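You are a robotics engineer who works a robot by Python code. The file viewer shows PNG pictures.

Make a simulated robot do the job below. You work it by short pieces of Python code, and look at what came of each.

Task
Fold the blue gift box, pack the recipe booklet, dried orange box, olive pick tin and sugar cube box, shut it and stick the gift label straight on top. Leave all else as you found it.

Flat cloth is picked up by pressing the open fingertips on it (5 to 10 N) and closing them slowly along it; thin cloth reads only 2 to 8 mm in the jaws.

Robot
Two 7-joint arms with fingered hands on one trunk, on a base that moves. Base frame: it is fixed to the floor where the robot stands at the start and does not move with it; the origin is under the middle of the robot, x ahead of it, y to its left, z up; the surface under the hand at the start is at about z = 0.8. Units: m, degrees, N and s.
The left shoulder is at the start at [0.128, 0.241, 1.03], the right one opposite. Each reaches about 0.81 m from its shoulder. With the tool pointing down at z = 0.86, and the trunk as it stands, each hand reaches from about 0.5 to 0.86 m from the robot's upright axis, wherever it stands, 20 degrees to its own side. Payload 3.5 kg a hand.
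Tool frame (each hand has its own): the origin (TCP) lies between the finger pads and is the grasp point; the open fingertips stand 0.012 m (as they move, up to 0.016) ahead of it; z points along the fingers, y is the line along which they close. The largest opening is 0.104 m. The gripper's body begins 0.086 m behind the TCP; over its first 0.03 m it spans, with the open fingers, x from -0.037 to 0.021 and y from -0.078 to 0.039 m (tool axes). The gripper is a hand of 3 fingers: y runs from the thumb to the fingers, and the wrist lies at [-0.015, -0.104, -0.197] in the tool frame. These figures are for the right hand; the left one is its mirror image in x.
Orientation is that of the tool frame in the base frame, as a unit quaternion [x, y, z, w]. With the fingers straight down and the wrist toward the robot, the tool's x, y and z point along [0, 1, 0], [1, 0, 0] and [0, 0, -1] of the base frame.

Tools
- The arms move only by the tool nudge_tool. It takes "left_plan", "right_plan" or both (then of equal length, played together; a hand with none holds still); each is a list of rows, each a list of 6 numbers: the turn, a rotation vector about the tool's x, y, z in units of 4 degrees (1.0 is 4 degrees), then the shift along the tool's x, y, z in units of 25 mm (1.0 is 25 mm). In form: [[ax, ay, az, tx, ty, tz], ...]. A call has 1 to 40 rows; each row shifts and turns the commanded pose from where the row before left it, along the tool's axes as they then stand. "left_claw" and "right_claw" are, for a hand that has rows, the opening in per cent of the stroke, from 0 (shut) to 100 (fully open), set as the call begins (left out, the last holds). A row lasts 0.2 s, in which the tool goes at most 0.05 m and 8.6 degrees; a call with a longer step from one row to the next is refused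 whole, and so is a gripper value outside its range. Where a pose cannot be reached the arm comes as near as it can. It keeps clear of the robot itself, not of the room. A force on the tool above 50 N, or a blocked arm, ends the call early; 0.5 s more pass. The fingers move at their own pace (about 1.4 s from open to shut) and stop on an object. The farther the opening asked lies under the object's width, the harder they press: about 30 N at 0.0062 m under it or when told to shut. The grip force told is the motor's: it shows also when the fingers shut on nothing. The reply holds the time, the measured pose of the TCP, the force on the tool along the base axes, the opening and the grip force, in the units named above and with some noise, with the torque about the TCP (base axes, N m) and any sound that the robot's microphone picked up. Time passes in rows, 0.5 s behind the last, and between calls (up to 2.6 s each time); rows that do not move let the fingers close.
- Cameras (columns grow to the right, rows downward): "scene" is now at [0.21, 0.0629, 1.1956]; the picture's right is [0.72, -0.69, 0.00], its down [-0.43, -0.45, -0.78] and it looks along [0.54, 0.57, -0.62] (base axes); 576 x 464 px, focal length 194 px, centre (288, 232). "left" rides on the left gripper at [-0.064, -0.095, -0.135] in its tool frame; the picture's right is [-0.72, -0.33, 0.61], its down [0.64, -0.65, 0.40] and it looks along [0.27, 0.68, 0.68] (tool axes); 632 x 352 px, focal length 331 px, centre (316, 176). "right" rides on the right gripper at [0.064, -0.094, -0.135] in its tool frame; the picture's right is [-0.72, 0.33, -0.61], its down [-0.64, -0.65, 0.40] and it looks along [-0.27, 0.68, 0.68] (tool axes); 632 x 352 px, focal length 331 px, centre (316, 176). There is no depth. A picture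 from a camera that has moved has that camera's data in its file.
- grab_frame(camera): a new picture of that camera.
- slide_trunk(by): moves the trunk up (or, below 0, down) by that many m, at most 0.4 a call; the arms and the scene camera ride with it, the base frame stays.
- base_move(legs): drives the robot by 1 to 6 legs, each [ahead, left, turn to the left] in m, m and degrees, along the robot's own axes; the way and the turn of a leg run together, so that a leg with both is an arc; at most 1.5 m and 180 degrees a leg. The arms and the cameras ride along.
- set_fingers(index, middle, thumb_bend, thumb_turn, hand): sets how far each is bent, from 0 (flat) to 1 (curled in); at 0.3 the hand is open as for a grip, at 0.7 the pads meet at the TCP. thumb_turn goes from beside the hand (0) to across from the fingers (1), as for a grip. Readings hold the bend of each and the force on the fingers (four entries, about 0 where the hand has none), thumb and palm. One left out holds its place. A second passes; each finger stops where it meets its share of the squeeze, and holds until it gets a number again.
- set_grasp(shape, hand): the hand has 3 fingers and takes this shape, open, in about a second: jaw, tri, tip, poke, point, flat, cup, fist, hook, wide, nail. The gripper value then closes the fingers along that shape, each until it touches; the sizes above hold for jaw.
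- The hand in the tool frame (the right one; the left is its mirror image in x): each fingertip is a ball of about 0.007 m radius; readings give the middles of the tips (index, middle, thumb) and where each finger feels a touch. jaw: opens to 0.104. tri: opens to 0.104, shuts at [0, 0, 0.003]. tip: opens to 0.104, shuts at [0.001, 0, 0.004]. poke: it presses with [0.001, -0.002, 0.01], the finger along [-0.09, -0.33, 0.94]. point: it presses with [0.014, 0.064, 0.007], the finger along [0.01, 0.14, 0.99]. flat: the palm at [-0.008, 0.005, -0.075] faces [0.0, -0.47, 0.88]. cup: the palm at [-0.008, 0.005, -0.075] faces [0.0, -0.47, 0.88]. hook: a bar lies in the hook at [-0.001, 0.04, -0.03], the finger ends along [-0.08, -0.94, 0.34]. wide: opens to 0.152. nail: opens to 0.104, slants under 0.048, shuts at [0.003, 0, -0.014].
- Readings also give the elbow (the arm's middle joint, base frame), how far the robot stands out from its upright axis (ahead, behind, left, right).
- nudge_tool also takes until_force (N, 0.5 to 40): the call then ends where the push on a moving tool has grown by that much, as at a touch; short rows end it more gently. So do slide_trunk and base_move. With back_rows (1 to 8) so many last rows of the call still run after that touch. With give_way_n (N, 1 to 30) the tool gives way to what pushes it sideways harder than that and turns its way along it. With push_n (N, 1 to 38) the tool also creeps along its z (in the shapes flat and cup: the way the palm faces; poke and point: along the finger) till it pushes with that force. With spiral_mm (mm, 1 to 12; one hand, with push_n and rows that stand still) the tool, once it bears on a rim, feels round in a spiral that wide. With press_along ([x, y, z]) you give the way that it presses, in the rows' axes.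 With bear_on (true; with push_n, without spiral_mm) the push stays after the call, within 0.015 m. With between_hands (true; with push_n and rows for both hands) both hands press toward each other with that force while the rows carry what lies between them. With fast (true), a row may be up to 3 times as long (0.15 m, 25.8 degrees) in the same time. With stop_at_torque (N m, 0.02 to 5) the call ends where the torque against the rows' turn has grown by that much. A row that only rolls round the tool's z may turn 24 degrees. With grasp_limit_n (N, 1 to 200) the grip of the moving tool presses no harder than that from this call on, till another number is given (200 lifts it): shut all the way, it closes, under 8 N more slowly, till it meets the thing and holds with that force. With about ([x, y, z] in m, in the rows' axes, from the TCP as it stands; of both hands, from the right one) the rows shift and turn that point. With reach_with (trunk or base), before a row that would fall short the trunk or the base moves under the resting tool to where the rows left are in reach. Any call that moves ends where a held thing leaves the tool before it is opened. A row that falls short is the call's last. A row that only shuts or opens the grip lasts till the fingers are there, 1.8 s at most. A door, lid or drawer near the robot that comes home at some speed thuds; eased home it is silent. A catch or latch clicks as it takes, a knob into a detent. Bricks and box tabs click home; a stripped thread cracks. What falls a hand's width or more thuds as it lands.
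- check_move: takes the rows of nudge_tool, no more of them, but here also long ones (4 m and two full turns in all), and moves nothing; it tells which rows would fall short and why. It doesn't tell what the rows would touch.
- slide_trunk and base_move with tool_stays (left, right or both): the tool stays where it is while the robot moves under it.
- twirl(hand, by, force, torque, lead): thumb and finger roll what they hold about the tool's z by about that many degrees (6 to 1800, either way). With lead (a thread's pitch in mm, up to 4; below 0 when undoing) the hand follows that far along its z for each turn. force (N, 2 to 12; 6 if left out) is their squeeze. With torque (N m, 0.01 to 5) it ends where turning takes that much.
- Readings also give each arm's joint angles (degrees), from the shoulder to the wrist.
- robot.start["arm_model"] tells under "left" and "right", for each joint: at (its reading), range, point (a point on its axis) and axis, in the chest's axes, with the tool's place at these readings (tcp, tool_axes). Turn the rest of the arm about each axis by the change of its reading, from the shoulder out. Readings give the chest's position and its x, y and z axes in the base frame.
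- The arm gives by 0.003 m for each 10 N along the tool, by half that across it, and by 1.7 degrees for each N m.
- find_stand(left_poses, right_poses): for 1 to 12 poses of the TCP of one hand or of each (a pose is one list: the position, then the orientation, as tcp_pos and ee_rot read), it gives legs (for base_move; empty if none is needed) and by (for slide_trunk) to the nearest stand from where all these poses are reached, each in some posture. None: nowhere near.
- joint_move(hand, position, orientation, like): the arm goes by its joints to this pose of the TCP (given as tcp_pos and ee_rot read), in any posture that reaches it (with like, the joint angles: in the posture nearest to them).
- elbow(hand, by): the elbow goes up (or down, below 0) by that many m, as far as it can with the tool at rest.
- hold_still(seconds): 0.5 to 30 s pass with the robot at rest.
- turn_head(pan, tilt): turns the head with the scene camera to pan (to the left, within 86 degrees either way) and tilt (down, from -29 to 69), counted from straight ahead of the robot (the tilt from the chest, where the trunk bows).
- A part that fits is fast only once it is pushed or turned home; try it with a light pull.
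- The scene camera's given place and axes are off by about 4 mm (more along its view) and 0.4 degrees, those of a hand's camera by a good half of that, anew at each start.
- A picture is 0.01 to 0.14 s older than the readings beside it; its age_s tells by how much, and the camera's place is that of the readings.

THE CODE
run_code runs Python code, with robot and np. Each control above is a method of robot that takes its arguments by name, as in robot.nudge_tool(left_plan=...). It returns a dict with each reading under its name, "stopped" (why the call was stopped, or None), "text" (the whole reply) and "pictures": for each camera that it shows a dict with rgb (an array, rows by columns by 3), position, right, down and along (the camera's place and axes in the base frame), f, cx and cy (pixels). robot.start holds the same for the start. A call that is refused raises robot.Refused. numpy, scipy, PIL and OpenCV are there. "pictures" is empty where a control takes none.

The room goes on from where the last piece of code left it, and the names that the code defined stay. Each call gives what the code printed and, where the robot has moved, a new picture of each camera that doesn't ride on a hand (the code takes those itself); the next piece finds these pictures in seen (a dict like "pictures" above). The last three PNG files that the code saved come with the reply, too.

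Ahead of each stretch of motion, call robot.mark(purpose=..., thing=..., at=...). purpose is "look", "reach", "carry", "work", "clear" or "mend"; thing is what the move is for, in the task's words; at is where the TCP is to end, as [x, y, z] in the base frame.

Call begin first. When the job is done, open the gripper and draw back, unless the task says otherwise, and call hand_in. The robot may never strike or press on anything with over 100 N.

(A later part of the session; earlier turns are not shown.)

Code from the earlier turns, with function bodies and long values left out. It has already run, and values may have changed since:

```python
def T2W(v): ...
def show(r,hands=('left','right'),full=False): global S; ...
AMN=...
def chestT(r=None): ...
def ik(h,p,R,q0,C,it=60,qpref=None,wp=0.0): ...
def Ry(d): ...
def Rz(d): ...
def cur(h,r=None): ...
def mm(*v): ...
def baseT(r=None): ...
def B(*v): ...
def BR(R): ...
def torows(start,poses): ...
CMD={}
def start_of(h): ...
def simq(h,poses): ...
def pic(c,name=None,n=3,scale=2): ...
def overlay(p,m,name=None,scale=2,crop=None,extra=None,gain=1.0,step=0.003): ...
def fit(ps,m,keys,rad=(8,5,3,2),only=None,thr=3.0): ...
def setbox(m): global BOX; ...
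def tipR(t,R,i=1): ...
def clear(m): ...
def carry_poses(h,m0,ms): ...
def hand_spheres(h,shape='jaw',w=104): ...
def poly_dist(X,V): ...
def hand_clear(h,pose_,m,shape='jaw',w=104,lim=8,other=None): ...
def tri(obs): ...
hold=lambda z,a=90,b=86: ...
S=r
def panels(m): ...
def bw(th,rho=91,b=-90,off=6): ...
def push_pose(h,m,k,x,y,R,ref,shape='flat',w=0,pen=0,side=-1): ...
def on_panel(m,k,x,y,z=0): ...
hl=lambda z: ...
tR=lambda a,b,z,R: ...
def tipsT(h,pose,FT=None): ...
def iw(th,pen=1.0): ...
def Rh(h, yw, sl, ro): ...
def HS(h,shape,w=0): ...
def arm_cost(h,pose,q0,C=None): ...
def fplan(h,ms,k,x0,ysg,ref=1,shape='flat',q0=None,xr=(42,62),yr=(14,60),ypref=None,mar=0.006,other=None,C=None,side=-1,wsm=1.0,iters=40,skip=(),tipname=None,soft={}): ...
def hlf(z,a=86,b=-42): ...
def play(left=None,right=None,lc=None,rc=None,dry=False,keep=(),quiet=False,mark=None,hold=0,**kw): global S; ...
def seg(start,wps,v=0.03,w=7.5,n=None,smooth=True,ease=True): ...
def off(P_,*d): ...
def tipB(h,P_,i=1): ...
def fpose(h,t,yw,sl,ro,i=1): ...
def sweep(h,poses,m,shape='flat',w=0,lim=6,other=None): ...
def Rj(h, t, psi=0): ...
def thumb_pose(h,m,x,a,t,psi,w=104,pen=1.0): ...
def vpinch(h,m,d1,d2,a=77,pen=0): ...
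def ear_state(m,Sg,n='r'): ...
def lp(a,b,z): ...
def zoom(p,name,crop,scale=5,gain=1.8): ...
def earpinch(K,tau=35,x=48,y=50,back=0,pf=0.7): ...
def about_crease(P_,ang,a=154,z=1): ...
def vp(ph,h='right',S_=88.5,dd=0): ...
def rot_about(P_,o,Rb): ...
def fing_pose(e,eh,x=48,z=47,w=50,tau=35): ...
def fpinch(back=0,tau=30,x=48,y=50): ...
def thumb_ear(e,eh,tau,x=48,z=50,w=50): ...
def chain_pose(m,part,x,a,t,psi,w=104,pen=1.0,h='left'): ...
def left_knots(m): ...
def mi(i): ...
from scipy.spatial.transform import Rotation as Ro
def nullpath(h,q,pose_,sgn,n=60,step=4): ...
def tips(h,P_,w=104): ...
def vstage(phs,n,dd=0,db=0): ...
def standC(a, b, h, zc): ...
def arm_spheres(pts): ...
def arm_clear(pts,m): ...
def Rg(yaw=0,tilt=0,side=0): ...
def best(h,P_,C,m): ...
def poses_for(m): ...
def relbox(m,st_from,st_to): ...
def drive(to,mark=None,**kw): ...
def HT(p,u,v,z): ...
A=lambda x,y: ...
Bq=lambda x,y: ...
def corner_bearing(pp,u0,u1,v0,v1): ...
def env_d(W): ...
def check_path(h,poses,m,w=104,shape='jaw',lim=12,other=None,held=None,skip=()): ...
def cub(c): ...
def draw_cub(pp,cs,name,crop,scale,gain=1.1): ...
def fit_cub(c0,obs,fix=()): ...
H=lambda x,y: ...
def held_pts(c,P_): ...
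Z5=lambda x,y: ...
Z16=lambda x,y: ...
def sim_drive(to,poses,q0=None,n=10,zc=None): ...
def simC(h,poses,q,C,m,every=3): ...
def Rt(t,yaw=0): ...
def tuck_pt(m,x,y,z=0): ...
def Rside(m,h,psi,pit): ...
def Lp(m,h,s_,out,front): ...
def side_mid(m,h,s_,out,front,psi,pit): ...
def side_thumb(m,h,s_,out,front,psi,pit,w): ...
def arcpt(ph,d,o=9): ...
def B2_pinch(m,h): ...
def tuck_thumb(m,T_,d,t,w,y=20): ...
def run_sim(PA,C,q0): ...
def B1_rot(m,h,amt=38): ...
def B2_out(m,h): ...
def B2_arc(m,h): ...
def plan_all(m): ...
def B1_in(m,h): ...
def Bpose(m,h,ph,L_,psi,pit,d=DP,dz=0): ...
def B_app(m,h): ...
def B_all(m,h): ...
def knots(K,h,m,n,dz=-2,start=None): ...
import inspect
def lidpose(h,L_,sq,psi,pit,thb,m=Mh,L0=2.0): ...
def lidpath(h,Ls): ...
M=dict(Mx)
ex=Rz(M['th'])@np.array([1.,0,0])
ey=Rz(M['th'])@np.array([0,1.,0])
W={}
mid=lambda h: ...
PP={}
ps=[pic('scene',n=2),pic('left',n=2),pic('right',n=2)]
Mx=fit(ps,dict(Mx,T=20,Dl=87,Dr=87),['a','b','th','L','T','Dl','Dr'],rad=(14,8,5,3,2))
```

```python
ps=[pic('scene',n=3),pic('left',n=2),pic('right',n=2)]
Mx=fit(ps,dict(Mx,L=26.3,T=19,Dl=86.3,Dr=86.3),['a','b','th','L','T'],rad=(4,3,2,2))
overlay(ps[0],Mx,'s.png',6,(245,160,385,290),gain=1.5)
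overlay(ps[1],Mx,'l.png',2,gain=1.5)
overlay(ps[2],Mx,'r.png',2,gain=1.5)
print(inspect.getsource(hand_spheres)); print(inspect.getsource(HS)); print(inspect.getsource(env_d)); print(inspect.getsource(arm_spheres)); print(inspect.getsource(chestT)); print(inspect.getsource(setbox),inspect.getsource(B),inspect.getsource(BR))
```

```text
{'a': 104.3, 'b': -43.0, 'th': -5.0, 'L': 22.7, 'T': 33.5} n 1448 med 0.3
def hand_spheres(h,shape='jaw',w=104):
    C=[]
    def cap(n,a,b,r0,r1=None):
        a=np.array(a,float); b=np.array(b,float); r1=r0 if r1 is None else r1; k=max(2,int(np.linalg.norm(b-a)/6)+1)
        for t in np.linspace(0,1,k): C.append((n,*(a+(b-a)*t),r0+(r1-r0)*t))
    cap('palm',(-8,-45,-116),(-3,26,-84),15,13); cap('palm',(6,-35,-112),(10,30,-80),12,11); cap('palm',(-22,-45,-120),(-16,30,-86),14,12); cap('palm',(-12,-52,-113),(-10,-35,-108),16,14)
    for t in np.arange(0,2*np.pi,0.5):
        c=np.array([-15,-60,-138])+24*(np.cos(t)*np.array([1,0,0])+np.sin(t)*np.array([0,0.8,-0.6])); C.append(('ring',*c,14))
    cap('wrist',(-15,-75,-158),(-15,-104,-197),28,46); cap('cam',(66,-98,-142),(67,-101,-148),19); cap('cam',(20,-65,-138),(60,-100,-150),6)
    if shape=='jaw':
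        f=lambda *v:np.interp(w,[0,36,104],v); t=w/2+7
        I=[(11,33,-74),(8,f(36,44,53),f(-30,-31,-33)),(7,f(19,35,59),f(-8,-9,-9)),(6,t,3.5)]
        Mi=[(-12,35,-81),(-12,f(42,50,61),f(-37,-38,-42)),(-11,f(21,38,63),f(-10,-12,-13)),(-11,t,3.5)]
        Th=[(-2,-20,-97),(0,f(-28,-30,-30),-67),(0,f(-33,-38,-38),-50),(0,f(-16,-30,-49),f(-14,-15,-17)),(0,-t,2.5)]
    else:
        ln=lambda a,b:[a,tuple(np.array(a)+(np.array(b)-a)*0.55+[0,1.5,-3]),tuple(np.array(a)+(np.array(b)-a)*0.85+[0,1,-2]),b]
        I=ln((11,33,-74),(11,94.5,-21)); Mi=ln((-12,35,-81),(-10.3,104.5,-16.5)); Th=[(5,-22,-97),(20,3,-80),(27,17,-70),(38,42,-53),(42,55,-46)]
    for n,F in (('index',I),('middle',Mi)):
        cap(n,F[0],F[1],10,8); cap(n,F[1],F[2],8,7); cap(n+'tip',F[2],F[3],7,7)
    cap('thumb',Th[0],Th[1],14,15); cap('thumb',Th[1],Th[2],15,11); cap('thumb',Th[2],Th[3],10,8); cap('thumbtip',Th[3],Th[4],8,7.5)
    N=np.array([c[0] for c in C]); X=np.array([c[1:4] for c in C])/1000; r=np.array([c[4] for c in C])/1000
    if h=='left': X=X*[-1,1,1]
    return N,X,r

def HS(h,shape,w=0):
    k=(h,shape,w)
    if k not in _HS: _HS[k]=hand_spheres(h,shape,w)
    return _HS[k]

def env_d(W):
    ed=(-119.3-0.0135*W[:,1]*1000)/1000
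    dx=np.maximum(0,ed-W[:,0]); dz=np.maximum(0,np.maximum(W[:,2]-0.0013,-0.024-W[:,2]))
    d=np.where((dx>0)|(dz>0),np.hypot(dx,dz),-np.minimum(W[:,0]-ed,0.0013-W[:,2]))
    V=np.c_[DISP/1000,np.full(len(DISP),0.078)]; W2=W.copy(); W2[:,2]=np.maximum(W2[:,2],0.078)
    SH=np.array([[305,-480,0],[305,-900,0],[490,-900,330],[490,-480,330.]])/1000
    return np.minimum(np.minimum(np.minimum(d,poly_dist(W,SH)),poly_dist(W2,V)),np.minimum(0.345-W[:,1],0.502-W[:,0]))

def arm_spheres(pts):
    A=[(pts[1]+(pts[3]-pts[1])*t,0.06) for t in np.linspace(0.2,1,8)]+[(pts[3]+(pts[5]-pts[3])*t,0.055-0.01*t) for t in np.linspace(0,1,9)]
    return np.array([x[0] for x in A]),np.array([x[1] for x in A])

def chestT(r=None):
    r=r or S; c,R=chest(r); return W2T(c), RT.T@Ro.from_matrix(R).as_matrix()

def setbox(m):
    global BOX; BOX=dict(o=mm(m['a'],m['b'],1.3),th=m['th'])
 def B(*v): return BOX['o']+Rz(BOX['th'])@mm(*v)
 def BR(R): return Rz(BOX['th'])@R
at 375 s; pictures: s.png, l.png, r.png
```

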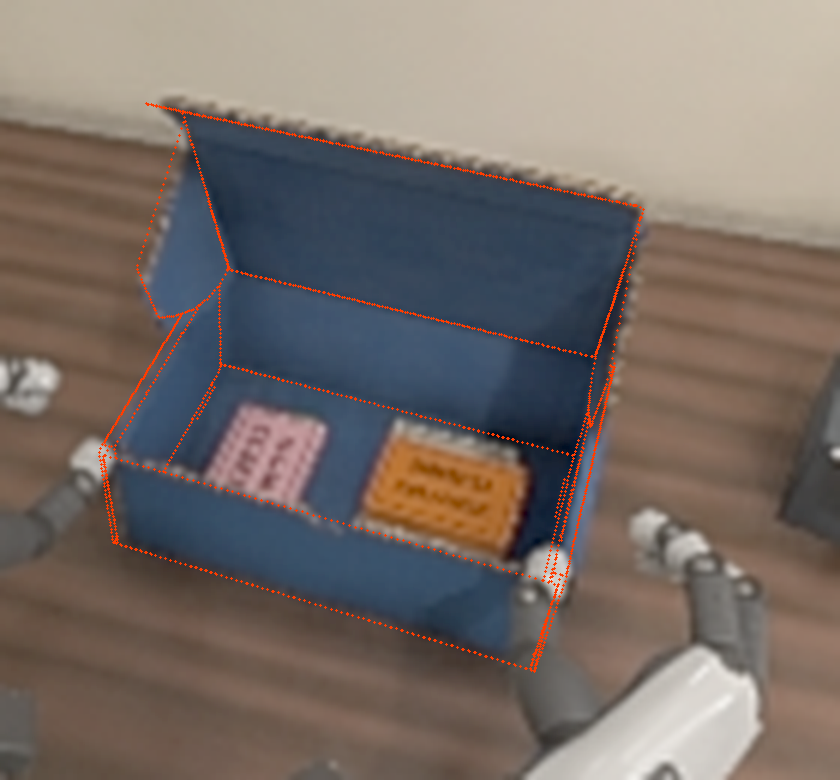

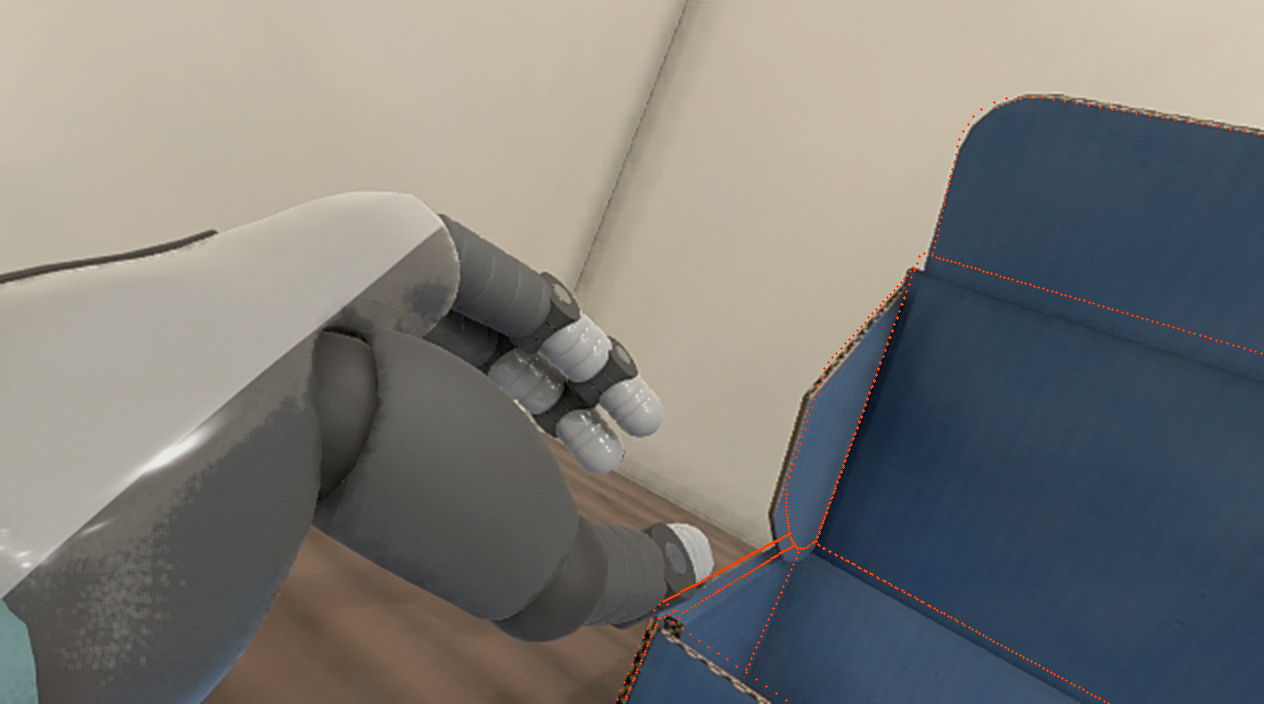

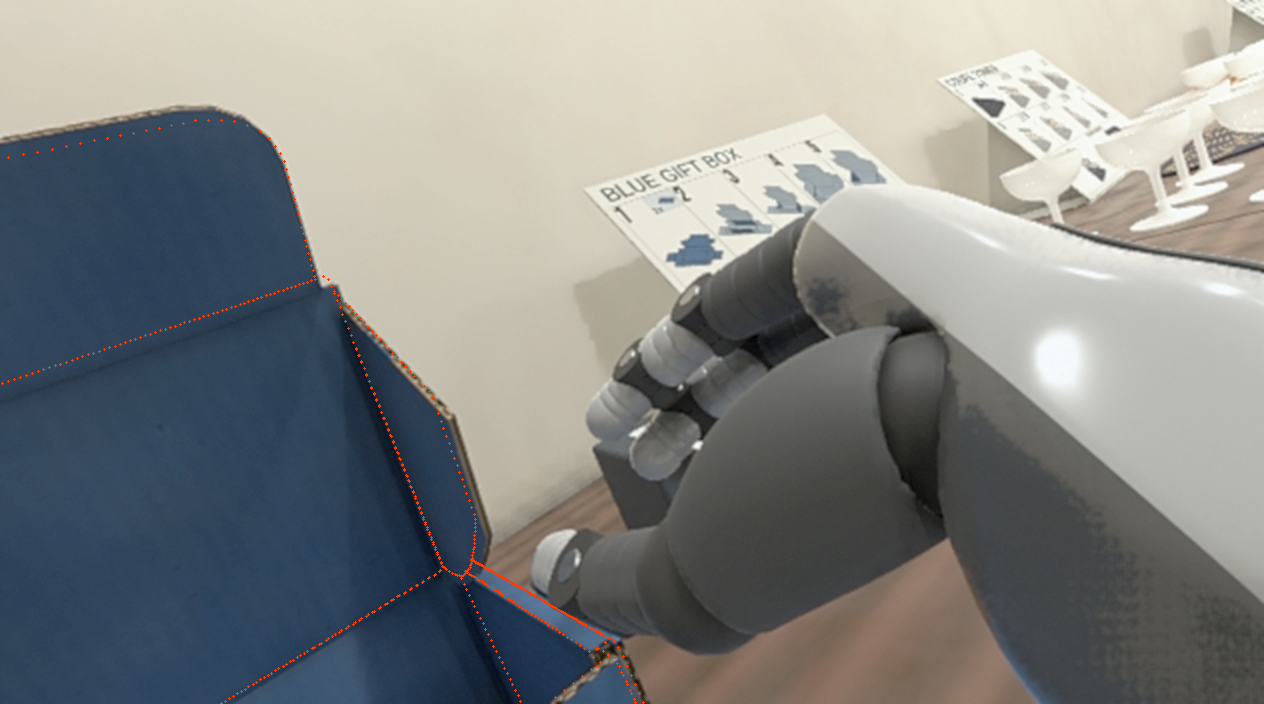

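```python
M=dict(Mx,L=25.5,T=20,Dl=86.5,Dr=86.5); setbox(M)
def touch_pose(h,R,m,k,x,y,w=0,gap=0.0,shape='jaw'):
    # TCP so that the finger tips touch the outer face of panel k near (x,y)
    N,X,r=HS(h,shape,w); Mk=panels(m)[1][k]; n=-Mk[:3,2]
    t=np.char.endswith(N,'tip'); W=X[t]@R.T; d=W@n-r[t]; j=d.argmin()
    c=np.array([0,0,0.0035])@R.T
    p0=on_panel(m,k,x,y,-1.25-gap)
    return p0-(c-n*(c@n))-n*d[j],R
C=chestT(); q0=np.array(S['left_joint angles'])
states=[(25.5,20),(40,48),(57,110),(75,102),(90,90)]
def clearance(h,P_,m,w=0):
    N,X,r=HS(h,'jaw',w); W=P_[0]+X@P_[1].T; t=~np.char.endswith(N,'tip')
    return min((poly_dist(W[t],V)-r[t]).min() for k,V in panels(m)[0].items() if k in('L','T','Dl','Dr','Sl','Pl','K','Pr','Sr'))*1000
res=[]
for yaw in (-40,-55,-70,-85,-100):
  for tilt in (10,25,40,55):
    for side in (-30,-15,0,15,30):
        R=BR(Rg(yaw,tilt,side)); cl=[];ok=True;qs=[]; q=None
        for L_,T_ in states:
            m=dict(M,L=L_,T=T_); P_=touch_pose('left',R,m,'L',58,10); cl.append(clearance('left',P_,m))
        if min(cl)<3: continue
        P_=touch_pose('left',R,M,'L',58,10); wr=P_[0]+R@mm(15,-104,-197); P2=touch_pose('left',R,dict(M,L=90),'L',58,10); wr2=P2[0]+R@mm(15,-104,-197)
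        res.append((yaw,tilt,side,np.round(cl).tolist(),np.round(wr*1000).tolist(),round(np.linalg.norm(wr-mm(-330,109,373)),3),round(np.linalg.norm(wr2-mm(-330,109,373)),3)))
for x in res: print(x)
```

```text
(-55, 10, -30, [6.0, 9.0, 11.0, 13.0, 15.0], [280.0, 125.0, 285.0], np.float64(0.617), np.float64(0.581))
(-55, 25, -30, [3.0, 5.0, 8.0, 9.0, 10.0], [264.0, 154.0, 246.0], np.float64(0.609), np.float64(0.577))
(-70, 10, -30, [9.0, 12.0, 13.0, 14.0, 15.0], [322.0, 111.0, 284.0], np.float64(0.658), np.float64(0.623))
(-70, 10, -15, [7.0, 10.0, 12.0, 14.0, 15.0], [276.0, 103.0, 307.0], np.float64(0.609), np.float64(0.573))
(-70, 25, -30, [7.0, 9.0, 10.0, 10.0, 10.0], [314.0, 143.0, 245.0], np.float64(0.657), np.float64(0.625))
(-70, 25, -15, [4.0, 7.0, 9.0, 11.0, 11.0], [266.0, 140.0, 267.0], np.float64(0.606), np.float64(0.573))
(-70, 40, -30, [5.0, 6.0, 6.0, 6.0, 6.0], [308.0, 164.0, 199.0], np.float64(0.664), np.float64(0.635))
(-85, 10, -30, [12.0, 13.0, 15.0, 15.0, 15.0], [360.0, 86.0, 284.0], np.float64(0.696), np.float64(0.66))
(-85, 10, -15, [9.0, 12.0, 14.0, 15.0, 16.0], [314.0, 90.0, 308.0], np.float64(0.647), np.float64(0.61))
(-85, 10, 0, [7.0, 10.0, 12.0, 15.0, 15.0], [263.0, 92.0, 319.0], np.float64(0.596), np.float64(0.557))
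(-85, 25, -30, [11.0, 12.0, 12.0, 11.0, 10.0], [359.0, 119.0, 245.0], np.float64(0.701), np.float64(0.669))
(-85, 25, -15, [9.0, 10.0, 11.0, 12.0, 11.0], [313.0, 129.0, 267.0], np.float64(0.652), np.float64(0.618))
(-85, 25, 0, [6.0, 7.0, 9.0, 11.0, 12.0], [262.0, 134.0, 277.0], np.float64(0.601), np.float64(0.567))
(-85, 40, -30, [9.0, 9.0, 9.0, 8.0, 6.0], [359.0, 141.0, 199.0], np.float64(0.712), np.float64(0.683))
(-85, 40, -15, [6.0, 7.0, 8.0, 8.0, 7.0], [313.0, 156.0, 217.0], np.float64(0.663), np.float64(0.634))
(-100, 10, -30, [9.0, 11.0, 13.0, 16.0, 15.0], [391.0, 52.0, 285.0], np.float64(0.729), np.float64(0.691))
(-100, 10, -15, [7.0, 10.0, 12.0, 15.0, 16.0], [348.0, 68.0, 309.0], np.float64(0.682), np.float64(0.643))
(-100, 10, 0, [4.0, 8.0, 11.0, 13.0, 15.0], [300.0, 83.0, 319.0], np.float64(0.632), np.float64(0.592))
(-100, 25, -30, [11.0, 13.0, 14.0, 13.0, 10.0], [399.0, 84.0, 245.0], np.float64(0.74), np.float64(0.707))
(-100, 25, -15, [8.0, 12.0, 13.0, 13.0, 12.0], [357.0, 106.0, 267.0], np.float64(0.695), np.float64(0.66))
(-100, 25, 0, [6.0, 9.0, 11.0, 12.0, 12.0], [310.0, 123.0, 277.0], np.float64(0.647), np.float64(0.611))
(-100, 40, -30, [12.0, 12.0, 11.0, 9.0, 6.0], [404.0, 106.0, 199.0], np.float64(0.754), np.float64(0.724))
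(-100, 40, -15, [9.0, 10.0, 10.0, 9.0, 7.0], [364.0, 132.0, 218.0], np.float64(0.711), np.float64(0.68))
(-100, 40, 0, [7.0, 8.0, 8.0, 8.0, 8.0], [317.0, 152.0, 226.0], np.float64(0.664), np.float64(0.633))
(-100, 40, 15, [4.0, 5.0, 5.0, 7.0, 7.0], [266.0, 164.0, 224.0], np.float64(0.617), np.float64(0.586))
at 375 s; pictures: none, as the robot has not moved
```

```python
TK=np.array([(25.5,20,0,38),(29,33,0,38),(35,48,0,39),(41,64,1,40),(47,81,6,42),(52,95,12,45),(57,104,17,47),(62,107,22,48),(68,106,29,48)],float)
def tk(u): return [np.interp(u,np.arange(len(TK)),TK[:,j]) for j in range(4)]
def notch_pose(m,L_,T_,sl,tau,y=10,yaw=0,back=0):
    R=Rt(tau,yaw); rel=np.radians(tau+91.3-L_-T_); e=(7.5*np.cos(rel)-3.6*np.sin(rel) if rel>0 else 7.5)+sl
    return on_panel(dict(m,L=L_,T=T_),'T',74-e,y,-8.25)-R@mm(-2.5,7,3.7+back),R
def tuckpaths(m,us,RL,y=10,s_=58,gap=0):
    Rr=[notch_pose(m,*tk(u),y=y) for u in us]; Ll=[touch_pose('left',RL,dict(m,L=tk(u)[0]),'L',s_,y,gap=gap) for u in us]; return Ll,Rr
us=np.arange(0,8.1,1)
q0={h:S[h+'_joint angles'] for h in ('left','right')}; P0={h:CMD[h] for h in q0}
for to in [(-385,-135,-9),(-370,-135,-6)]:
  print('=====',to); qq,C1=sim_drive(to,P0,q0)
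  for ang in [(-80,22,-5),(-70,20,-15)]:
    RL=BR(Rg(*ang)); Ll,Rr=tuckpaths(M,us,RL)
    pre=touch_pose('left',RL,M,'L',58,10,gap=8)
    wl=seg(P0['left'],[(mm(110,125,175),Ro.from_rotvec(Ro.from_matrix(RL@P0['left'][1].T).as_rotvec()*0.35).as_matrix()@P0['left'][1]),(mm(225,110,185),Ro.from_rotvec(Ro.from_matrix(RL@P0['left'][1].T).as_rotvec()*0.85).as_matrix()@P0['left'][1]),(pre[0]+mm(12,35,14),RL),pre],n=18)
    print(ang); q=simC('left',wl,qq['left'],C1,M,6); q=simC('left',Ll,q,C1,M,4)
  pre=notch_pose(M,*tk(0),back=30); Rr0=P0['right'][1]
  wr=seg(P0['right'],[(mm(60,-140,200),Ro.from_rotvec(Ro.from_matrix(pre[1]@Rr0.T).as_rotvec()*0.4).as_matrix()@Rr0),(pre[0]+mm(-25,-15,0),Ro.from_rotvec(Ro.from_matrix(pre[1]@Rr0.T).as_rotvec()*0.92).as_matrix()@Rr0),pre],n=18)
  print('right'); q=simC('right',wr,qq['right'],C1,M,6); q=simC('right',Rr,q,C1,M,2)
```

```text
===== (-385, -135, -9)
left [-23.  18.  -8. 129. -81. -36. 151.] 0.0 elbow [-384.  204.  117.] (64, 200)
right [ 33.   5. -83. 101. -70. -97. 145.] 0.0 elbow [-220. -396.  103.] (73, 195)
(-80, 22, -5)
   0 [ 92.  89. 132.] [-24.  22.  -6. 130. -79. -33. 151.] 0.0 el [-383.  228.  127.] (57, 202) 13
   6 [126. 124. 179.] [ -6.  27.  30. 115. -76.  48. 147.] 0.0 el [-290.  251.  117.] (11, 233) 25
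   12 [235.  99. 183.] [ 56.  40. -10.  58. -78.  90. 116.] 0.0 el [-54. 254. 240.] (8, 179) 24
   17 [254. -45. 145.] [ 67.  23. -24.  48. -90.  87. 111.] 0.0 el [ -4. 161. 254.] (123, 37) 27
   0 [247. -44. 142.] [ 65.  24. -23.  52. -89.  87. 113.] 0.0 el [-10. 167. 245.] (117, 39) 28
   4 [227. -42. 133.] [ 59.  26. -22.  61. -89.  86. 116.] 0.0 el [-26. 182. 223.] (103, 40) 29
   8 [212. -41. 117.] [ 55.  27. -22.  66. -89.  85. 117.] 0.0 el [-40. 190. 208.] (94, 39) 30
(-70, 20, -15)
   0 [ 92.  89. 132.] [-24.  23.  -6. 130. -77. -33. 151.] 0.0 el [-382.  230.  128.] (55, 202) 13
   6 [128. 124. 179.] [-12.  38.  26. 116. -71.  36. 152.] 0.0 el [-298.  300.  154.] (-14, 235) 19
   12 [238.  95. 183.] [ 59.  41. -16.  57. -76.  88. 125.] 0.0 el [-50. 256. 249.] (14, 176) 27
   17 [255. -45. 145.] [ 70.  23. -28.  45. -87.  85. 121.] 0.0 el [ -1. 162. 262.] (122, 39) 29
   0 [247. -44. 142.] [ 67.  25. -28.  49. -86.  85. 122.] 0.0 el [ -7. 169. 253.] (115, 41) 30
   4 [227. -42. 133.] [ 61.  27. -27.  59. -86.  83. 126.] 0.0 el [-23. 186. 232.] (98, 43) 31
   8 [212. -41. 117.] [ 57.  29. -26.  64. -85.  82. 127.] 0.0 el [-36. 196. 217.] (89, 42) 33
right
   0 [  72. -169.  136.] [ 34.   5. -83. 103. -69. -98. 142.] 0.0 el [-217. -400.  105.] (80, 200) 17
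   6 [  60. -139.  202.] [  41.    2.  -82.  118.  -57. -101.  101.] 0.0 el [-182. -386.  124.] (80, 239) 14
   12 [ 80. -80. 283.] [  51.  -16.  -70.  113.  -42. -105.   65.] 0.0 el [-135. -301.  176.] (115, 223) 6
   17 [125. -32. 302.] [  70.  -23.  -68.   93.  -20. -105.   61.] 0.0 el [ -89. -275.  259.] (197, 180) 0
   0 [144. -34. 278.] [  68.  -22.  -69.   90.  -21. -100.   62.] 0.0 el [ -92. -281.  247.] (186, 169) 1
   2 [100. -30. 224.] [  57.  -20.  -76.   96.  -31. -102.   64.] 0.0 el [-121. -284.  200.] (138, 202) 3
   4 [ 92. -29. 155.] [ 51. -16. -85.  92. -38. -97.  74.] 0.0 el [-141. -298.  171.] (111, 202) 6
   6 [104. -30. 120.] [ 50. -15. -90.  85. -42. -93.  83.] 0.0 el [-144. -304.  165.] (106, 187) 8
   8 [102. -30. 102.] [ 49. -15. -92.  82. -44. -92.  87.] 0.0 el [-149. -304.  161.] (102, 185) 8
===== (-370, -135, -6)
left [-22.  18. -12. 129. -82. -35. 150.] 0.0 elbow [-385.  203.  115.] (64, 200)
right [ 30.   7. -82. 104. -73. -99. 144.] 0.0 elbow [-207. -399.   97.] (70, 195)
(-80, 22, -5)
   0 [ 92.  89. 132.] [-24.  23.  -9. 130. -80. -32. 151.] 0.0 el [-383.  227.  125.] (58, 202) 13
   6 [126. 124. 179.] [ -5.  28.  26. 116. -76.  47. 147.] 0.0 el [-291.  257.  118.] (11, 233) 24
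   12 [235.  99. 183.] [ 57.  37. -12.  61. -78.  90. 117.] 0.0 el [-53. 259. 236.] (8, 181) 25
   17 [254. -45. 145.] [ 67.  20. -26.  50. -90.  87. 112.] 0.0 el [ -3. 167. 250.] (118, 39) 28
   0 [247. -44. 142.] [ 65.  21. -25.  54. -89.  86. 114.] 0.0 el [ -9. 172. 242.] (112, 41) 28
   4 [227. -42. 133.] [ 60.  23. -25.  63. -89.  85. 117.] 0.0 el [-25. 186. 221.] (98, 41) 29
   8 [212. -41. 117.] [ 55.  25. -24.  68. -89.  84. 118.] 0.0 el [-38. 195. 206.] (90, 40) 31
(-70, 20, -15)
   0 [ 92.  89. 132.] [-24.  23.  -9. 131. -78. -32. 150.] 0.0 el [-383.  228.  126.] (56, 202) 13
   6 [128. 124. 179.] [-11.  41.  21. 117. -69.  33. 152.] 0.0 el [-298.  312.  160.] (-26, 235) 20
   12 [238.  95. 183.] [ 59.  39. -19.  59. -75.  87. 126.] 0.0 el [-50. 263. 247.] (14, 178) 28
   17 [255. -45. 145.] [ 70.  21. -31.  47. -86.  84. 122.] 0.0 el [  0. 170. 259.] (115, 41) 30
   0 [247. -44. 142.] [ 67.  22. -31.  51. -86.  84. 123.] 0.0 el [ -5. 176. 251.] (108, 43) 31
   4 [227. -42. 133.] [ 62.  25. -30.  60. -85.  82. 127.] 0.0 el [-21. 193. 231.] (92, 44) 32
   8 [212. -41. 117.] [ 58.  27. -29.  66. -85.  81. 128.] 0.0 el [-34. 202. 216.] (82, 43) 34
right
   0 [  72. -169.  136.] [  31.    8.  -82.  107.  -72. -100.  140.] 0.0 el [-205. -402.   98.] (72, 200) 15
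   6 [  60. -139.  202.] [  37.    4.  -81.  122.  -62. -102.   98.] 0.0 el [-173. -382.  112.] (65, 236) 13
   12 [ 80. -80. 283.] [  46.  -16.  -69.  117.  -49. -106.   60.] 0.0 el [-131. -286.  159.] (98, 207) 6
   17 [125. -32. 302.] [  63.  -23.  -65.   99.  -29. -107.   54.] 0.0 el [ -82. -258.  232.] (170, 173) 0
   0 [144. -34. 278.] [  61.  -21.  -65.   96.  -29. -102.   56.] 0.0 el [ -84. -267.  221.] (160, 163) 1
   2 [100. -30. 224.] [  50.  -19.  -73.  101.  -39. -103.   58.] 0.0 el [-120. -272.  176.] (114, 196) 3
   4 [ 92. -29. 155.] [ 44. -14. -81.  97. -45. -98.  69.] 0.0 el [-140. -293.  149.] (89, 195) 8
   6 [104. -30. 120.] [ 45. -12. -86.  89. -49. -94.  79.] 0.0 el [-140. -303.  145.] (85, 182) 10
   8 [102. -30. 102.] [ 44. -12. -88.  87. -50. -93.  82.] 0.0 el [-145. -304.  141.] (82, 181) 11
at 375 s; pictures: none, as the robot has not moved
```

```python
def notch_pose(m,L_,T_,sl,tau,y=10,lean=15,yaw=0,back=0,tips=None):
    R=Rt(tau,yaw)@Ry(lean); Mk=panels(dict(m,L=L_,T=T_))[1]['T']; t=-Mk[:3,0]; n=-Mk[:3,2]
    tp=np.array(tips if tips is not None else [(6,7,4),(-11,7,4),(0,-8,3)],float)@R.T
    j=int((tp[:2]@n).argmin()); f=tp[j]; nth=8.25+(tp[2]-f)@n; dt=(f-tp[2])@t
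    e=dt-np.sqrt(max(0,7.5**2-max(0,min(abs(nth),7.5)-1.25)**2))
    if nth>4: e=max(e,7.0) if nth<8.25 else 7.5
    e=min(e,7.5)+sl
    return on_panel(dict(m,L=L_,T=T_),'T',74-e,y,-8.25)-f/1000-R@mm(0,0,back),R
to=(-385,-135,-9); qq,C1=sim_drive(to,P0,q0)
for tau0,lean in ((48,15),(50,22),(55,25)):
    TK[:,3]=np.linspace(tau0,tau0+6,9)
    Rr=[notch_pose(M,*tk(u),lean=lean) for u in us]; pre=notch_pose(M,*tk(0),back=30,lean=lean); Rr0=P0['right'][1]
    rv=Ro.from_matrix(pre[1]@Rr0.T).as_rotvec(); f=lambda x:Ro.from_rotvec(rv*x).as_matrix()@Rr0
    wr=seg(P0['right'],[(mm(65,-140,200),f(0.45)),(pre[0]+mm(-20,-15,-8),f(0.92)),pre],n=14)
    print('right',tau0,lean,np.round(pre[1][:,2],2),round(np.degrees(np.linalg.norm(rv)))); q=simC('right',wr,qq['right'],C1,M,6); q=simC('right',Rr,q,C1,M,2)
```

```text
left [-23.  18.  -8. 129. -81. -36. 151.] 0.0 elbow [-384.  204.  117.] (64, 200)
right [ 33.   5. -83. 101. -70. -97. 145.] 0.0 elbow [-220. -396.  103.] (73, 195)
right 48 15 [ 0.74  0.2  -0.65] 61
   0 [  72. -169.  137.] [ 34.   6. -84. 103. -69. -97. 142.] 0.0 el [-216. -402.  106.] (79, 199) 17
   6 [  67. -129.  218.] [ 48.   6. -85. 120. -53. -97. 102.] 0.0 el [-157. -410.  144.] (89, 235) 17
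   12 [112. -54. 296.] [ 66.  -7. -75. 112. -25. -94.  74.] 0.0 el [ -88. -353.  223.] (162, 195) 15
   13 [119. -49. 298.] [ 67.  -8. -74. 110. -23. -93.  73.] 0.0 el [ -85. -351.  230.] (168, 189) 15
   0 [141. -43. 279.] [ 67.  -7. -76. 104. -23. -88.  76.] 0.0 el [ -85. -352.  229.] (167, 170) 15
   2 [100. -23. 224.] [ 61.  -9. -85. 104. -33. -91.  82.] 0.0 el [-106. -342.  198.] (137, 205) 14
   4 [ 91. -22. 156.] [ 56.  -7. -93.  98. -41. -88.  92.] 0.0 el [-125. -349.  174.] (113, 192) 16
   6 [103. -23. 121.] [ 54.  -7. -96.  91. -44. -84.  98.] 0.0 el [-131. -349.  168.] (105, 176) 16
   8 [101. -23. 103.] [ 53.  -7. -98.  88. -48. -83. 102.] 0.0 el [-137. -347.  162.] (82, 174) 16
right 50 22 [ 0.74  0.31 -0.6 ] 59
   0 [  72. -169.  137.] [ 34.   6. -84. 103. -69. -97. 142.] 0.0 el [-216. -403.  106.] (79, 199) 17
   6 [  67. -129.  218.] [ 49.   8. -87. 121. -53. -95. 107.] 0.0 el [-154. -425.  149.] (93, 233) 20
   12 [112. -57. 295.] [ 68.  -1. -78. 115. -23. -88.  82.] 0.0 el [ -84. -387.  229.] (167, 195) 22
   13 [119. -53. 297.] [ 69.  -1. -77. 114. -21. -86.  81.] 0.0 el [ -80. -385.  235.] (173, 188) 21
   0 [141. -43. 279.] [ 69.  -2. -78. 107. -22. -81.  84.] 0.0 el [ -81. -381.  233.] (171, 165) 20
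   2 [100. -24. 225.] [ 62.  -4. -88. 107. -33. -84.  89.] 0.0 el [-102. -369.  201.] (139, 203) 19
   4 [ 90. -23. 156.] [ 57.  -2. -95. 101. -43. -82.  98.] 0.0 el [-122. -373.  175.] (113, 187) 20
   6 [102. -24. 122.] [ 55.  -2. -98.  93. -47. -78. 105.] 0.0 el [-129. -372.  168.] (93, 169) 20
   8 [100. -24. 103.] [  54.   -3. -100.   90.  -51.  -78.  109.] 0.0 el [-135. -369.  162.] (69, 166) 20
right 55 25 [ 0.78  0.36 -0.52] 58
   0 [  73. -169.  137.] [ 34.   6. -84. 103. -69. -97. 142.] 0.0 el [-216. -403.  106.] (78, 199) 17
   6 [  67. -129.  218.] [ 50.  10. -89. 120. -56. -93. 111.] 0.0 el [-154. -431.  150.] (94, 228) 21
   12 [110. -59. 293.] [ 69.   3. -82. 116. -28. -84.  88.] 0.0 el [ -84. -405.  230.] (168, 194) 25
   13 [117. -54. 296.] [ 70.   2. -82. 115. -26. -82.  87.] 0.0 el [ -81. -403.  236.] (174, 187) 25
   0 [141. -43. 280.] [ 70.   1. -82. 108. -27. -77.  90.] 0.0 el [ -81. -396.  235.] (173, 163) 23
   2 [ 99. -24. 224.] [ 63.  -1. -91. 107. -39. -81.  95.] 0.0 el [-102. -381.  201.] (139, 198) 21
   4 [ 89. -23. 156.] [ 57.  -1. -98.  99. -49. -79. 104.] 0.0 el [-122. -382.  175.] (112, 180) 22
   6 [101. -24. 121.] [  55.   -1. -101.   91.  -54.  -76.  111.] 0.0 el [-129. -378.  168.] (72, 161) 21
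   8 [ 99. -24. 103.] [  54.   -2. -102.   87.  -58.  -76.  115.] 0.0 el [-135. -374.  162.] (48, 160) 21
at 375 s; pictures: none, as the robot has not moved
```

```python
import time
TK[:,3]=np.linspace(48,54,9)
RL=BR(Rg(-78,20,-8)); preL=touch_pose('left',RL,M,'L',58,10,gap=7)
NL,XL,rL=HS('left','jaw',10); PLm=panels(M)[0]; keys=['L','T','Dl','Sl','Pl','F','K']
def left_way(x,n=18):
    R0=P0['left'][1]; rv=Ro.from_matrix(RL@R0.T).as_rotvec(); f=lambda t,d:Ro.from_rotvec(np.radians(d)).as_matrix()@Ro.from_rotvec(rv*t).as_matrix()@R0
    return seg(P0['left'],[(mm(*x[0:3]),f(0.3,x[6:9])),(mm(*x[3:6]),f(0.75,x[9:12])),(preL[0]+mm(10,30,14),RL),preL],n=n)
def costL(x,verb=False):
    W=left_way(x,14); q=qq['left'].copy(); rg=AMN['left']['rg']; cw=ch=cj=1e9; ln=0; prev=P0['left']; dq=0
    for i,P_ in enumerate(W):
        q1,e,pts=ik('left',P_[0],P_[1],q,C1,12); dq+=np.abs(q1-q).max()**2; q=q1; Wa,ra=arm_spheres(pts); Wh=P_[0]+XL@P_[1].T
        cw=min(cw,(0.345-Wa[:,1]-ra).min()*1000-e*5000); cj=min(cj,np.minimum(q-rg[:,0],rg[:,1]-q).min())
        if i<12: ch=min(ch,min((poly_dist(Wh[::2],PLm[k])-rL[::2]).min() for k in keys)*1000)
        ln+=np.linalg.norm(P_[0]-prev[0])*1000+3*np.degrees(np.linalg.norm(Ro.from_matrix(P_[1]@prev[1].T).as_rotvec())); prev=P_
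    if verb: print('wall',round(cw),'hand',round(ch),'joint',round(cj),'len',round(ln),'dq',round(dq))
    return ln+dq*0.02+15*max(0,38-cw)+25*max(0,16-ch)+15*max(0,14-cj)
x=np.array([115,105,185,225,90,190,0,0,0,0,0,0.]); best=costL(x,True); rng=np.random.default_rng(0); t0=time.time(); it=0
while time.time()-t0<45:
    it+=1; y=x+rng.normal(size=12)*np.r_[[9]*6,[6]*6]*(rng.random(12)<0.4); c=costL(y)
    if c<best: x,best=y,c
print(it,np.round(x)); costL(x,True); xL=x
q=simC('left',left_way(xL),qq['left'],C1,M,2); q=simC('left',tuckpaths(M,us,RL)[0],q,C1,M,4)
```

```text
wall -36 hand 11 joint 11 len 710 dq 2107
281 [182.  93. 214. 233.  72. 222. -23.  -6.   7.  -9. -16.  14.]
wall 40 hand 18 joint 15 len 744 dq 2202
   0 [106.  84. 139.] [-21.  21.  -7. 129. -77. -34. 150.] 0.0 el [-369.  217.  116.] (67, 188) 14
   2 [156.  91. 193.] [-12.  28.   0. 125. -67. -21. 153.] 0.0 el [-315.  249.  119.] (36, 150) 18
   4 [192.  93. 216.] [  1.  15.  17. 114. -77.  17. 155.] 0.0 el [-270.  186.   88.] (70, 134) 16
   6 [209.  89. 220.] [ 10.  16.  22. 107. -80.  38. 147.] 0.0 el [-223.  185.   92.] (65, 151) 25
   8 [220.  82. 222.] [ 18.  23.  20. 100. -80.  49. 138.] 0.0 el [-183.  212.  112.] (47, 165) 33
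   10 [232.  72. 222.] [ 26.  30.  14.  95. -81.  59. 130.] 0.0 el [-145.  236.  141.] (41, 166) 41
   12 [246.  54. 211.] [ 42.  35.   1.  80. -81.  72. 126.] 0.0 el [-87. 242. 187.] (42, 151) 42
   14 [259.  19. 182.] [ 60.  31. -13.  60. -85.  85. 119.] 0.0 el [-31. 210. 235.] (74, 107) 30
   16 [259. -30. 151.] [ 71.  22. -24.  42. -91.  90. 112.] 0.0 el [  3. 158. 270.] (126, 45) 24
   17 [253. -45. 145.] [ 69.  22. -24.  46. -92.  89. 114.] 0.0 el [ -1. 156. 259.] (128, 34) 26
   0 [247. -44. 142.] [ 67.  23. -24.  50. -91.  88. 115.] 0.0 el [ -6. 162. 250.] (123, 35) 26
   4 [227. -42. 133.] [ 61.  25. -22.  60. -91.  87. 119.] 0.0 el [-22. 176. 228.] (108, 36) 27
   8 [212. -41. 117.] [ 56.  26. -22.  65. -90.  86. 120.] 0.0 el [-35. 185. 212.] (99, 36) 28
at 375 s; pictures: none, as the robot has not moved
```

```python
bt,hd=baseT(); d=np.array([to[0]/1000-bt[0],to[1]/1000-bt[1],0]); dh=to[2]-hd
v=Rz(-hd-dh/2)@d
robot.mark(purpose='reach',thing='blue gift box: the lid and its tuck',at=[float(x) for x in T2W(cur('left')[0])])
r=robot.base_move(legs=[[float(v[0]),float(v[1]),float(dh)]],tool_stays='both'); CMD.clear(); show(r)
print(np.round(baseT()[0]*1000,1),baseT()[1])
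ps=[pic('scene',n=2),pic('left',n=2),pic('right',n=2)]
Mx=fit(ps,M,['a','b','th','L'],rad=(8,5,3,2))
overlay(ps[0],Mx,'s.png',5,(200,150,360,300),gain=1.5)
```

```text
t 377.4 stopped: None
left T [ 91.   83.6 123.9] y [0.45 0.79 0.41] z [ 0.89 -0.39 -0.22] F [-0.1  0.5 -0.3] w 0.0295 gf 0.0 ff [0.0, 0.0, 0.1, 0.0, 0.0, 0.0]
   q [-22.2, 22.0, -10.8, 128.8, -79.4, -39.9, 151.8] elbowT [-377.  222.  121.] tipsT [[104.5, 95.6, 137.4], [103.6, 103.8, 122.4], [83.9, 65.1, 114.3]]
right T [  75.2 -168.4  129.6] y [ 0.28 -0.87  0.39] z [ 0.95  0.22 -0.21] F [ 0.5 -0.2  0. ] w 0.027 gf 0.1 ff [0.0, 0.1, 0.0, 0.1, 0.0, 0.0]
   q [30.7, 4.7, -80.1, 100.4, -72.0, -94.4, 144.5] elbowT [-230. -394.   99.] tipsT [[85.9, -183.5, 141.8], [84.0, -191.2, 127.9], [71.7, -148.8, 120.3]]
[-382.6 -132.7    0. ] -8.8
{'a': 104.9, 'b': -41.0, 'th': -6.1, 'L': 23.3} n 1340 med 0.39
at 377 s; pictures: scene, s.png
```

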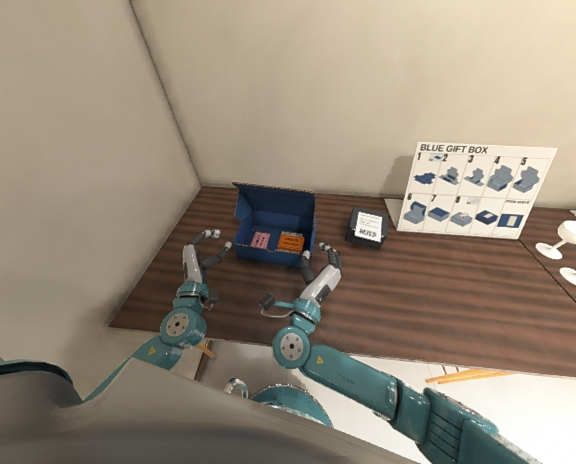

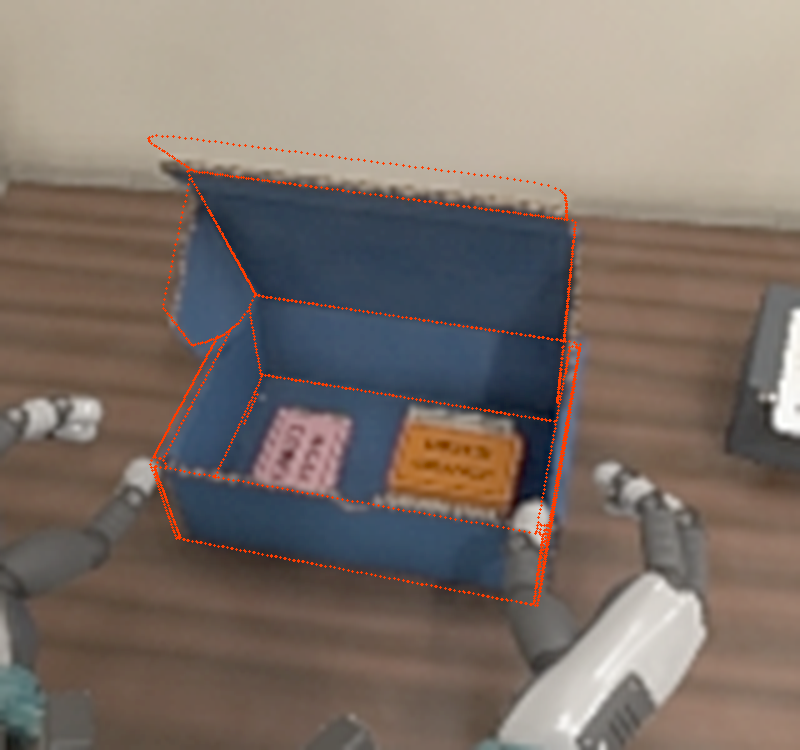

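```python
C1=chestT(); qq={h:np.array(S[h+'_joint angles']) for h in ('left','right')}; P0={h:start_of(h) for h in qq}
M=dict(M,a=104.5,b=-42.5,th=-5.0,L=26.5,T=21); setbox(M); TK[0,:2]=26.5,21; TK[1,0]=30
preL=touch_pose('left',RL,M,'L',58,10,gap=8); PLm=panels(M)[0]
x=xL; best=costL(x,True); t0=time.time()
while time.time()-t0<25:
    y=x+rng.normal(size=12)*np.r_[[7]*6,[5]*6]*(rng.random(12)<0.4); c=costL(y)
    if c<best: x,best=y,c
xL=x; costL(x,True); print(np.round(x))
WL=left_way(xL,22)
pre=notch_pose(M,*tk(0),back=35); Rr0=P0['right'][1]; rv=Ro.from_matrix(pre[1]@Rr0.T).as_rotvec(); f=lambda x:Ro.from_rotvec(rv*x).as_matrix()@Rr0
WR=seg(P0['right'],[(mm(62,-140,205),f(0.45)),(pre[0]+mm(-22,-22,-10),f(0.92)),pre],n=22)
play(left=WL,right=WR,dry=True)
check_path('left',WL,M,w=10,lim=14,other=lambda i:('right',WR[i],'jaw',10)); check_path('right',WR,M,w=10,lim=20)
print([int(np.round((0.345-arm_spheres(pts)[0][:,1]-arm_spheres(pts)[1]).min()*1000)) for q,pts in simq('left',WL)])
```

```text
wall 26 hand 19 joint 14 len 744 dq 2461
wall 42 hand 16 joint 13 len 750 dq 2229
[195.  90. 208. 251.  77. 210. -29.  -6.  12. -11. -10.  20.]
left model: err 0.0000 q [ 69.  21. -24.  45. -92.  88. 113.] elbow [ -1. 155. 262.] wrist [275. 124. 291.]
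right model: err 0.0000 q [ 63.  -9. -72. 111. -26. -92.  69.] elbow [ -97. -343.  214.] wrist [-102.  -96.  346.]
CHECK 22 rows: right hand would fall short: row 7, 8, 9, 10, 11, 12, 13, 14, 15, 16, 17 (row 7: the arm would meet the robot's body; short by 0.008 m and 3.0 degrees; another posture of the arm reaches the last pose; with reach_with the robot looks for a place from which the rows are in reach)
left fingertips at the last pose, as now bent (base frame): [[0.559, 0.464, 0.949], [0.575, 0.467, 0.947], [0.557, 0.506, 0.934]]
right fingertips at the last pose, as now bent (base frame): [[0.436, 0.478, 1.113], [0.439, 0.462, 1.11], [0.408, 0.473, 1.08]]
left model: err 0.0000 q [ 69.  21. -24.  45. -92.  88. 113.] elbow [ -1. 155. 262.] wrist [275. 124. 291.]
  2 [150.  88. 176.] {'Dl-thumbtip': 10}
  3 [174.  90. 196.] {'Dl-thumbtip': 12}
  4 [197.  90. 208.] {'Dl-thumbtip': 12}
  20 [258. -32. 151.] {'L-thumbtip': 12}
  21 [253. -44. 145.] {'L-thumbtip': 6}
right model: err 0.0000 q [ 63.  -9. -72. 111. -26. -92.  69.] elbow [ -97. -343.  214.] wrist [-102.  -96.  346.]
left model: err 0.0000 q [ 69.  21. -24.  45. -92.  88. 113.] elbow [ -1. 155. 262.] wrist [275. 124. 291.]
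[55, 46, 41, 48, 119, 125, 112, 95, 80, 68, 59, 52, 48, 42, 40, 44, 53, 68, 87, 114, 128, 130]
at 377 s; pictures: scene
```

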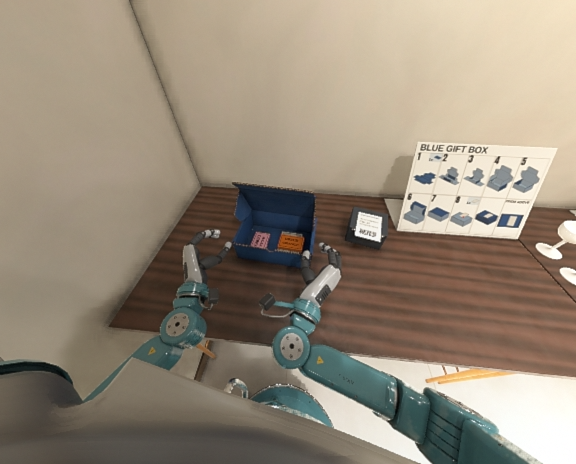

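```python
xL[1]=94; WL=left_way(xL,22)
def chk(h,W,start=None):
    ck=robot.check_move(**{h+'_plan':torows(start_of(h),W)}); return ck['text'].split('\n')[0]
Rfold=[notch_pose(M,*tk(u)) for u in np.arange(0,8.1,0.5)]
for w1,w2,f1 in [((92,-150,205),(-12,-30,-12),0.4),((100,-160,215),(-10,-35,-12),0.45),((100,-150,215),(-8,-30,-12),0.6)]:
    WR=seg(P0['right'],[(mm(*w1),f(f1)),(pre[0]+mm(*w2),f(0.92)),pre],n=22)
    print(w1,chk('right',WR+Rfold)); check_path('right',WR,M,w=10,lim=20)
print([np.round(pts[5]*1000).tolist() for q,pts in simq('right',WR+Rfold)][::3])
```

```text
(92, -150, 205) every row is in reach
right model: err 0.0000 q [ 65.  -8. -74. 111. -24. -93.  71.] elbow [ -91. -347.  223.] wrist [-102.  -96.  346.]
(100, -160, 215) every row is in reach
right model: err 0.0000 q [ 66.  -8. -74. 111. -23. -94.  72.] elbow [ -88. -349.  226.] wrist [-102.  -96.  346.]
  12 [ 101. -139.  248.] {'T-indextip': 18}
  13 [ 101. -129.  257.] {'T-indextip': 16}
  14 [ 101. -119.  264.] {'T-middletip': 15}
  15 [ 101. -109.  272.] {'T-middletip': 16}
  16 [101. -99. 278.] {'T-middletip': 19}
(100, -150, 215) every row is in reach
right model: err 0.0000 q [ 66.  -8. -74. 111. -23. -94.  72.] elbow [ -88. -349.  227.] wrist [-102.  -96.  346.]
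  13 [ 101. -130.  244.] {'T-indextip': 17}
  14 [ 102. -121.  254.] {'T-indextip': 16}
  15 [ 102. -111.  263.] {'T-middletip': 14}
  16 [ 102. -101.  272.] {'T-middletip': 15}
  17 [103. -90. 280.] {'T-middletip': 18}
right model: err 0.0000 q [ 53.  -7. -98.  87. -48. -83. 102.] elbow [-139. -346.  162.] wrist [-116.  -69.  128.]
[[-143.0, -130.0, 120.0], [-137.0, -146.0, 145.0], [-130.0, -158.0, 176.0], [-125.0, -167.0, 211.0], [-120.0, -165.0, 254.0], [-117.0, -146.0, 292.0], [-112.0, -122.0, 326.0], [-102.0, -96.0, 346.0], [-95.0, -71.0, 299.0], [-121.0, -69.0, 247.0], [-125.0, -69.0, 192.0], [-116.0, -69.0, 160.0], [-114.0, -70.0, 140.0]]
at 377 s; pictures: scene
```

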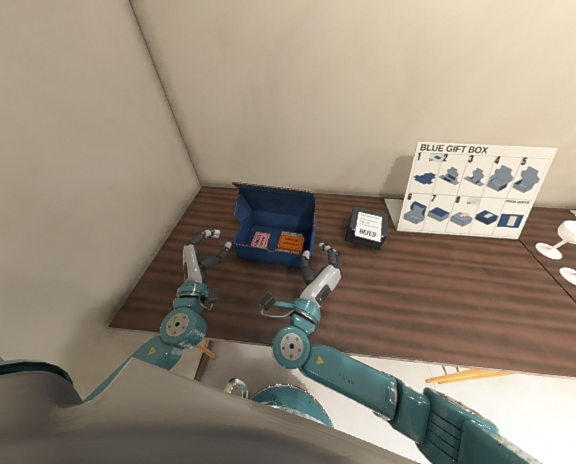

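```python
WR=seg(P0['right'],[(mm(90,-150,205),f(0.4)),(pre[0]+mm(-14,-30,-12),f(0.92)),pre],n=22)
r=play(left=WL,right=WR,lc=0,rc=0,keep=('left','right'),mark=('reach','blue gift box: the tuck of the lid','right'))
print(S['left_fingertips'],S['right_fingertips'])
ps=[pic('scene',n=2),pic('left',n=2),pic('right',n=2)]
overlay(ps[0],M,'s.png',5,(200,130,360,300),gain=1.5)
overlay(ps[1],M,'l.png',2,gain=1.5)
overlay(ps[2],M,'r.png',2,gain=1.5)
```

```text
t 382.2 stopped: None
left T [253.3 -44.7 144.7] y [ 0.11 -0.93  0.34] z [-0.1  -0.35 -0.93] F [-0.7  0.2 -0.8] w 0.0 gf 30.2 ff [0.0, 0.0, 0.1, 0.0, 0.1, 0.0]
   q [70.2, 23.8, -30.8, 45.9, -85.4, 85.8, 113.3] elbowT [  1. 164. 263.] tipsT [[246.3, -45.8, 142.7], [266.3, -45.3, 140.1], [255.4, -48.2, 146.8]]
right T [111.9 -48.6 298.2] y [ 0.67 -0.06  0.74] z [ 0.74  0.2  -0.65] F [ 0.7 -0.5 -0.7] w 0.0 gf 30.1 ff [0.1, 0.0, 0.0, 0.0, 0.0, 0.1]
   q [69.3, -7.0, -76.3, 111.2, -21.0, -95.1, 75.4] elbowT [ -80. -355.  238.] tipsT [[116.7, -42.1, 298.6], [117.0, -58.0, 297.7], [113.0, -49.0, 296.2]]
   * left joints allow a turn about the tool's z of [10.0, -40.0]
   * right joints allow a turn about the tool's z of [40.0, -100.0]
[[-0.0068, -0.0005, 0.0029], [0.0134, 0.0004, 0.0032], [0.0015, 0.0042, -0.0009]] [[0.0059, 0.0031, 0.0046], [-0.0098, 0.0036, 0.0022], [-0.0008, -0.0007, 0.002]]
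at 384 s; pictures: scene, s.png, l.png, r.png
```

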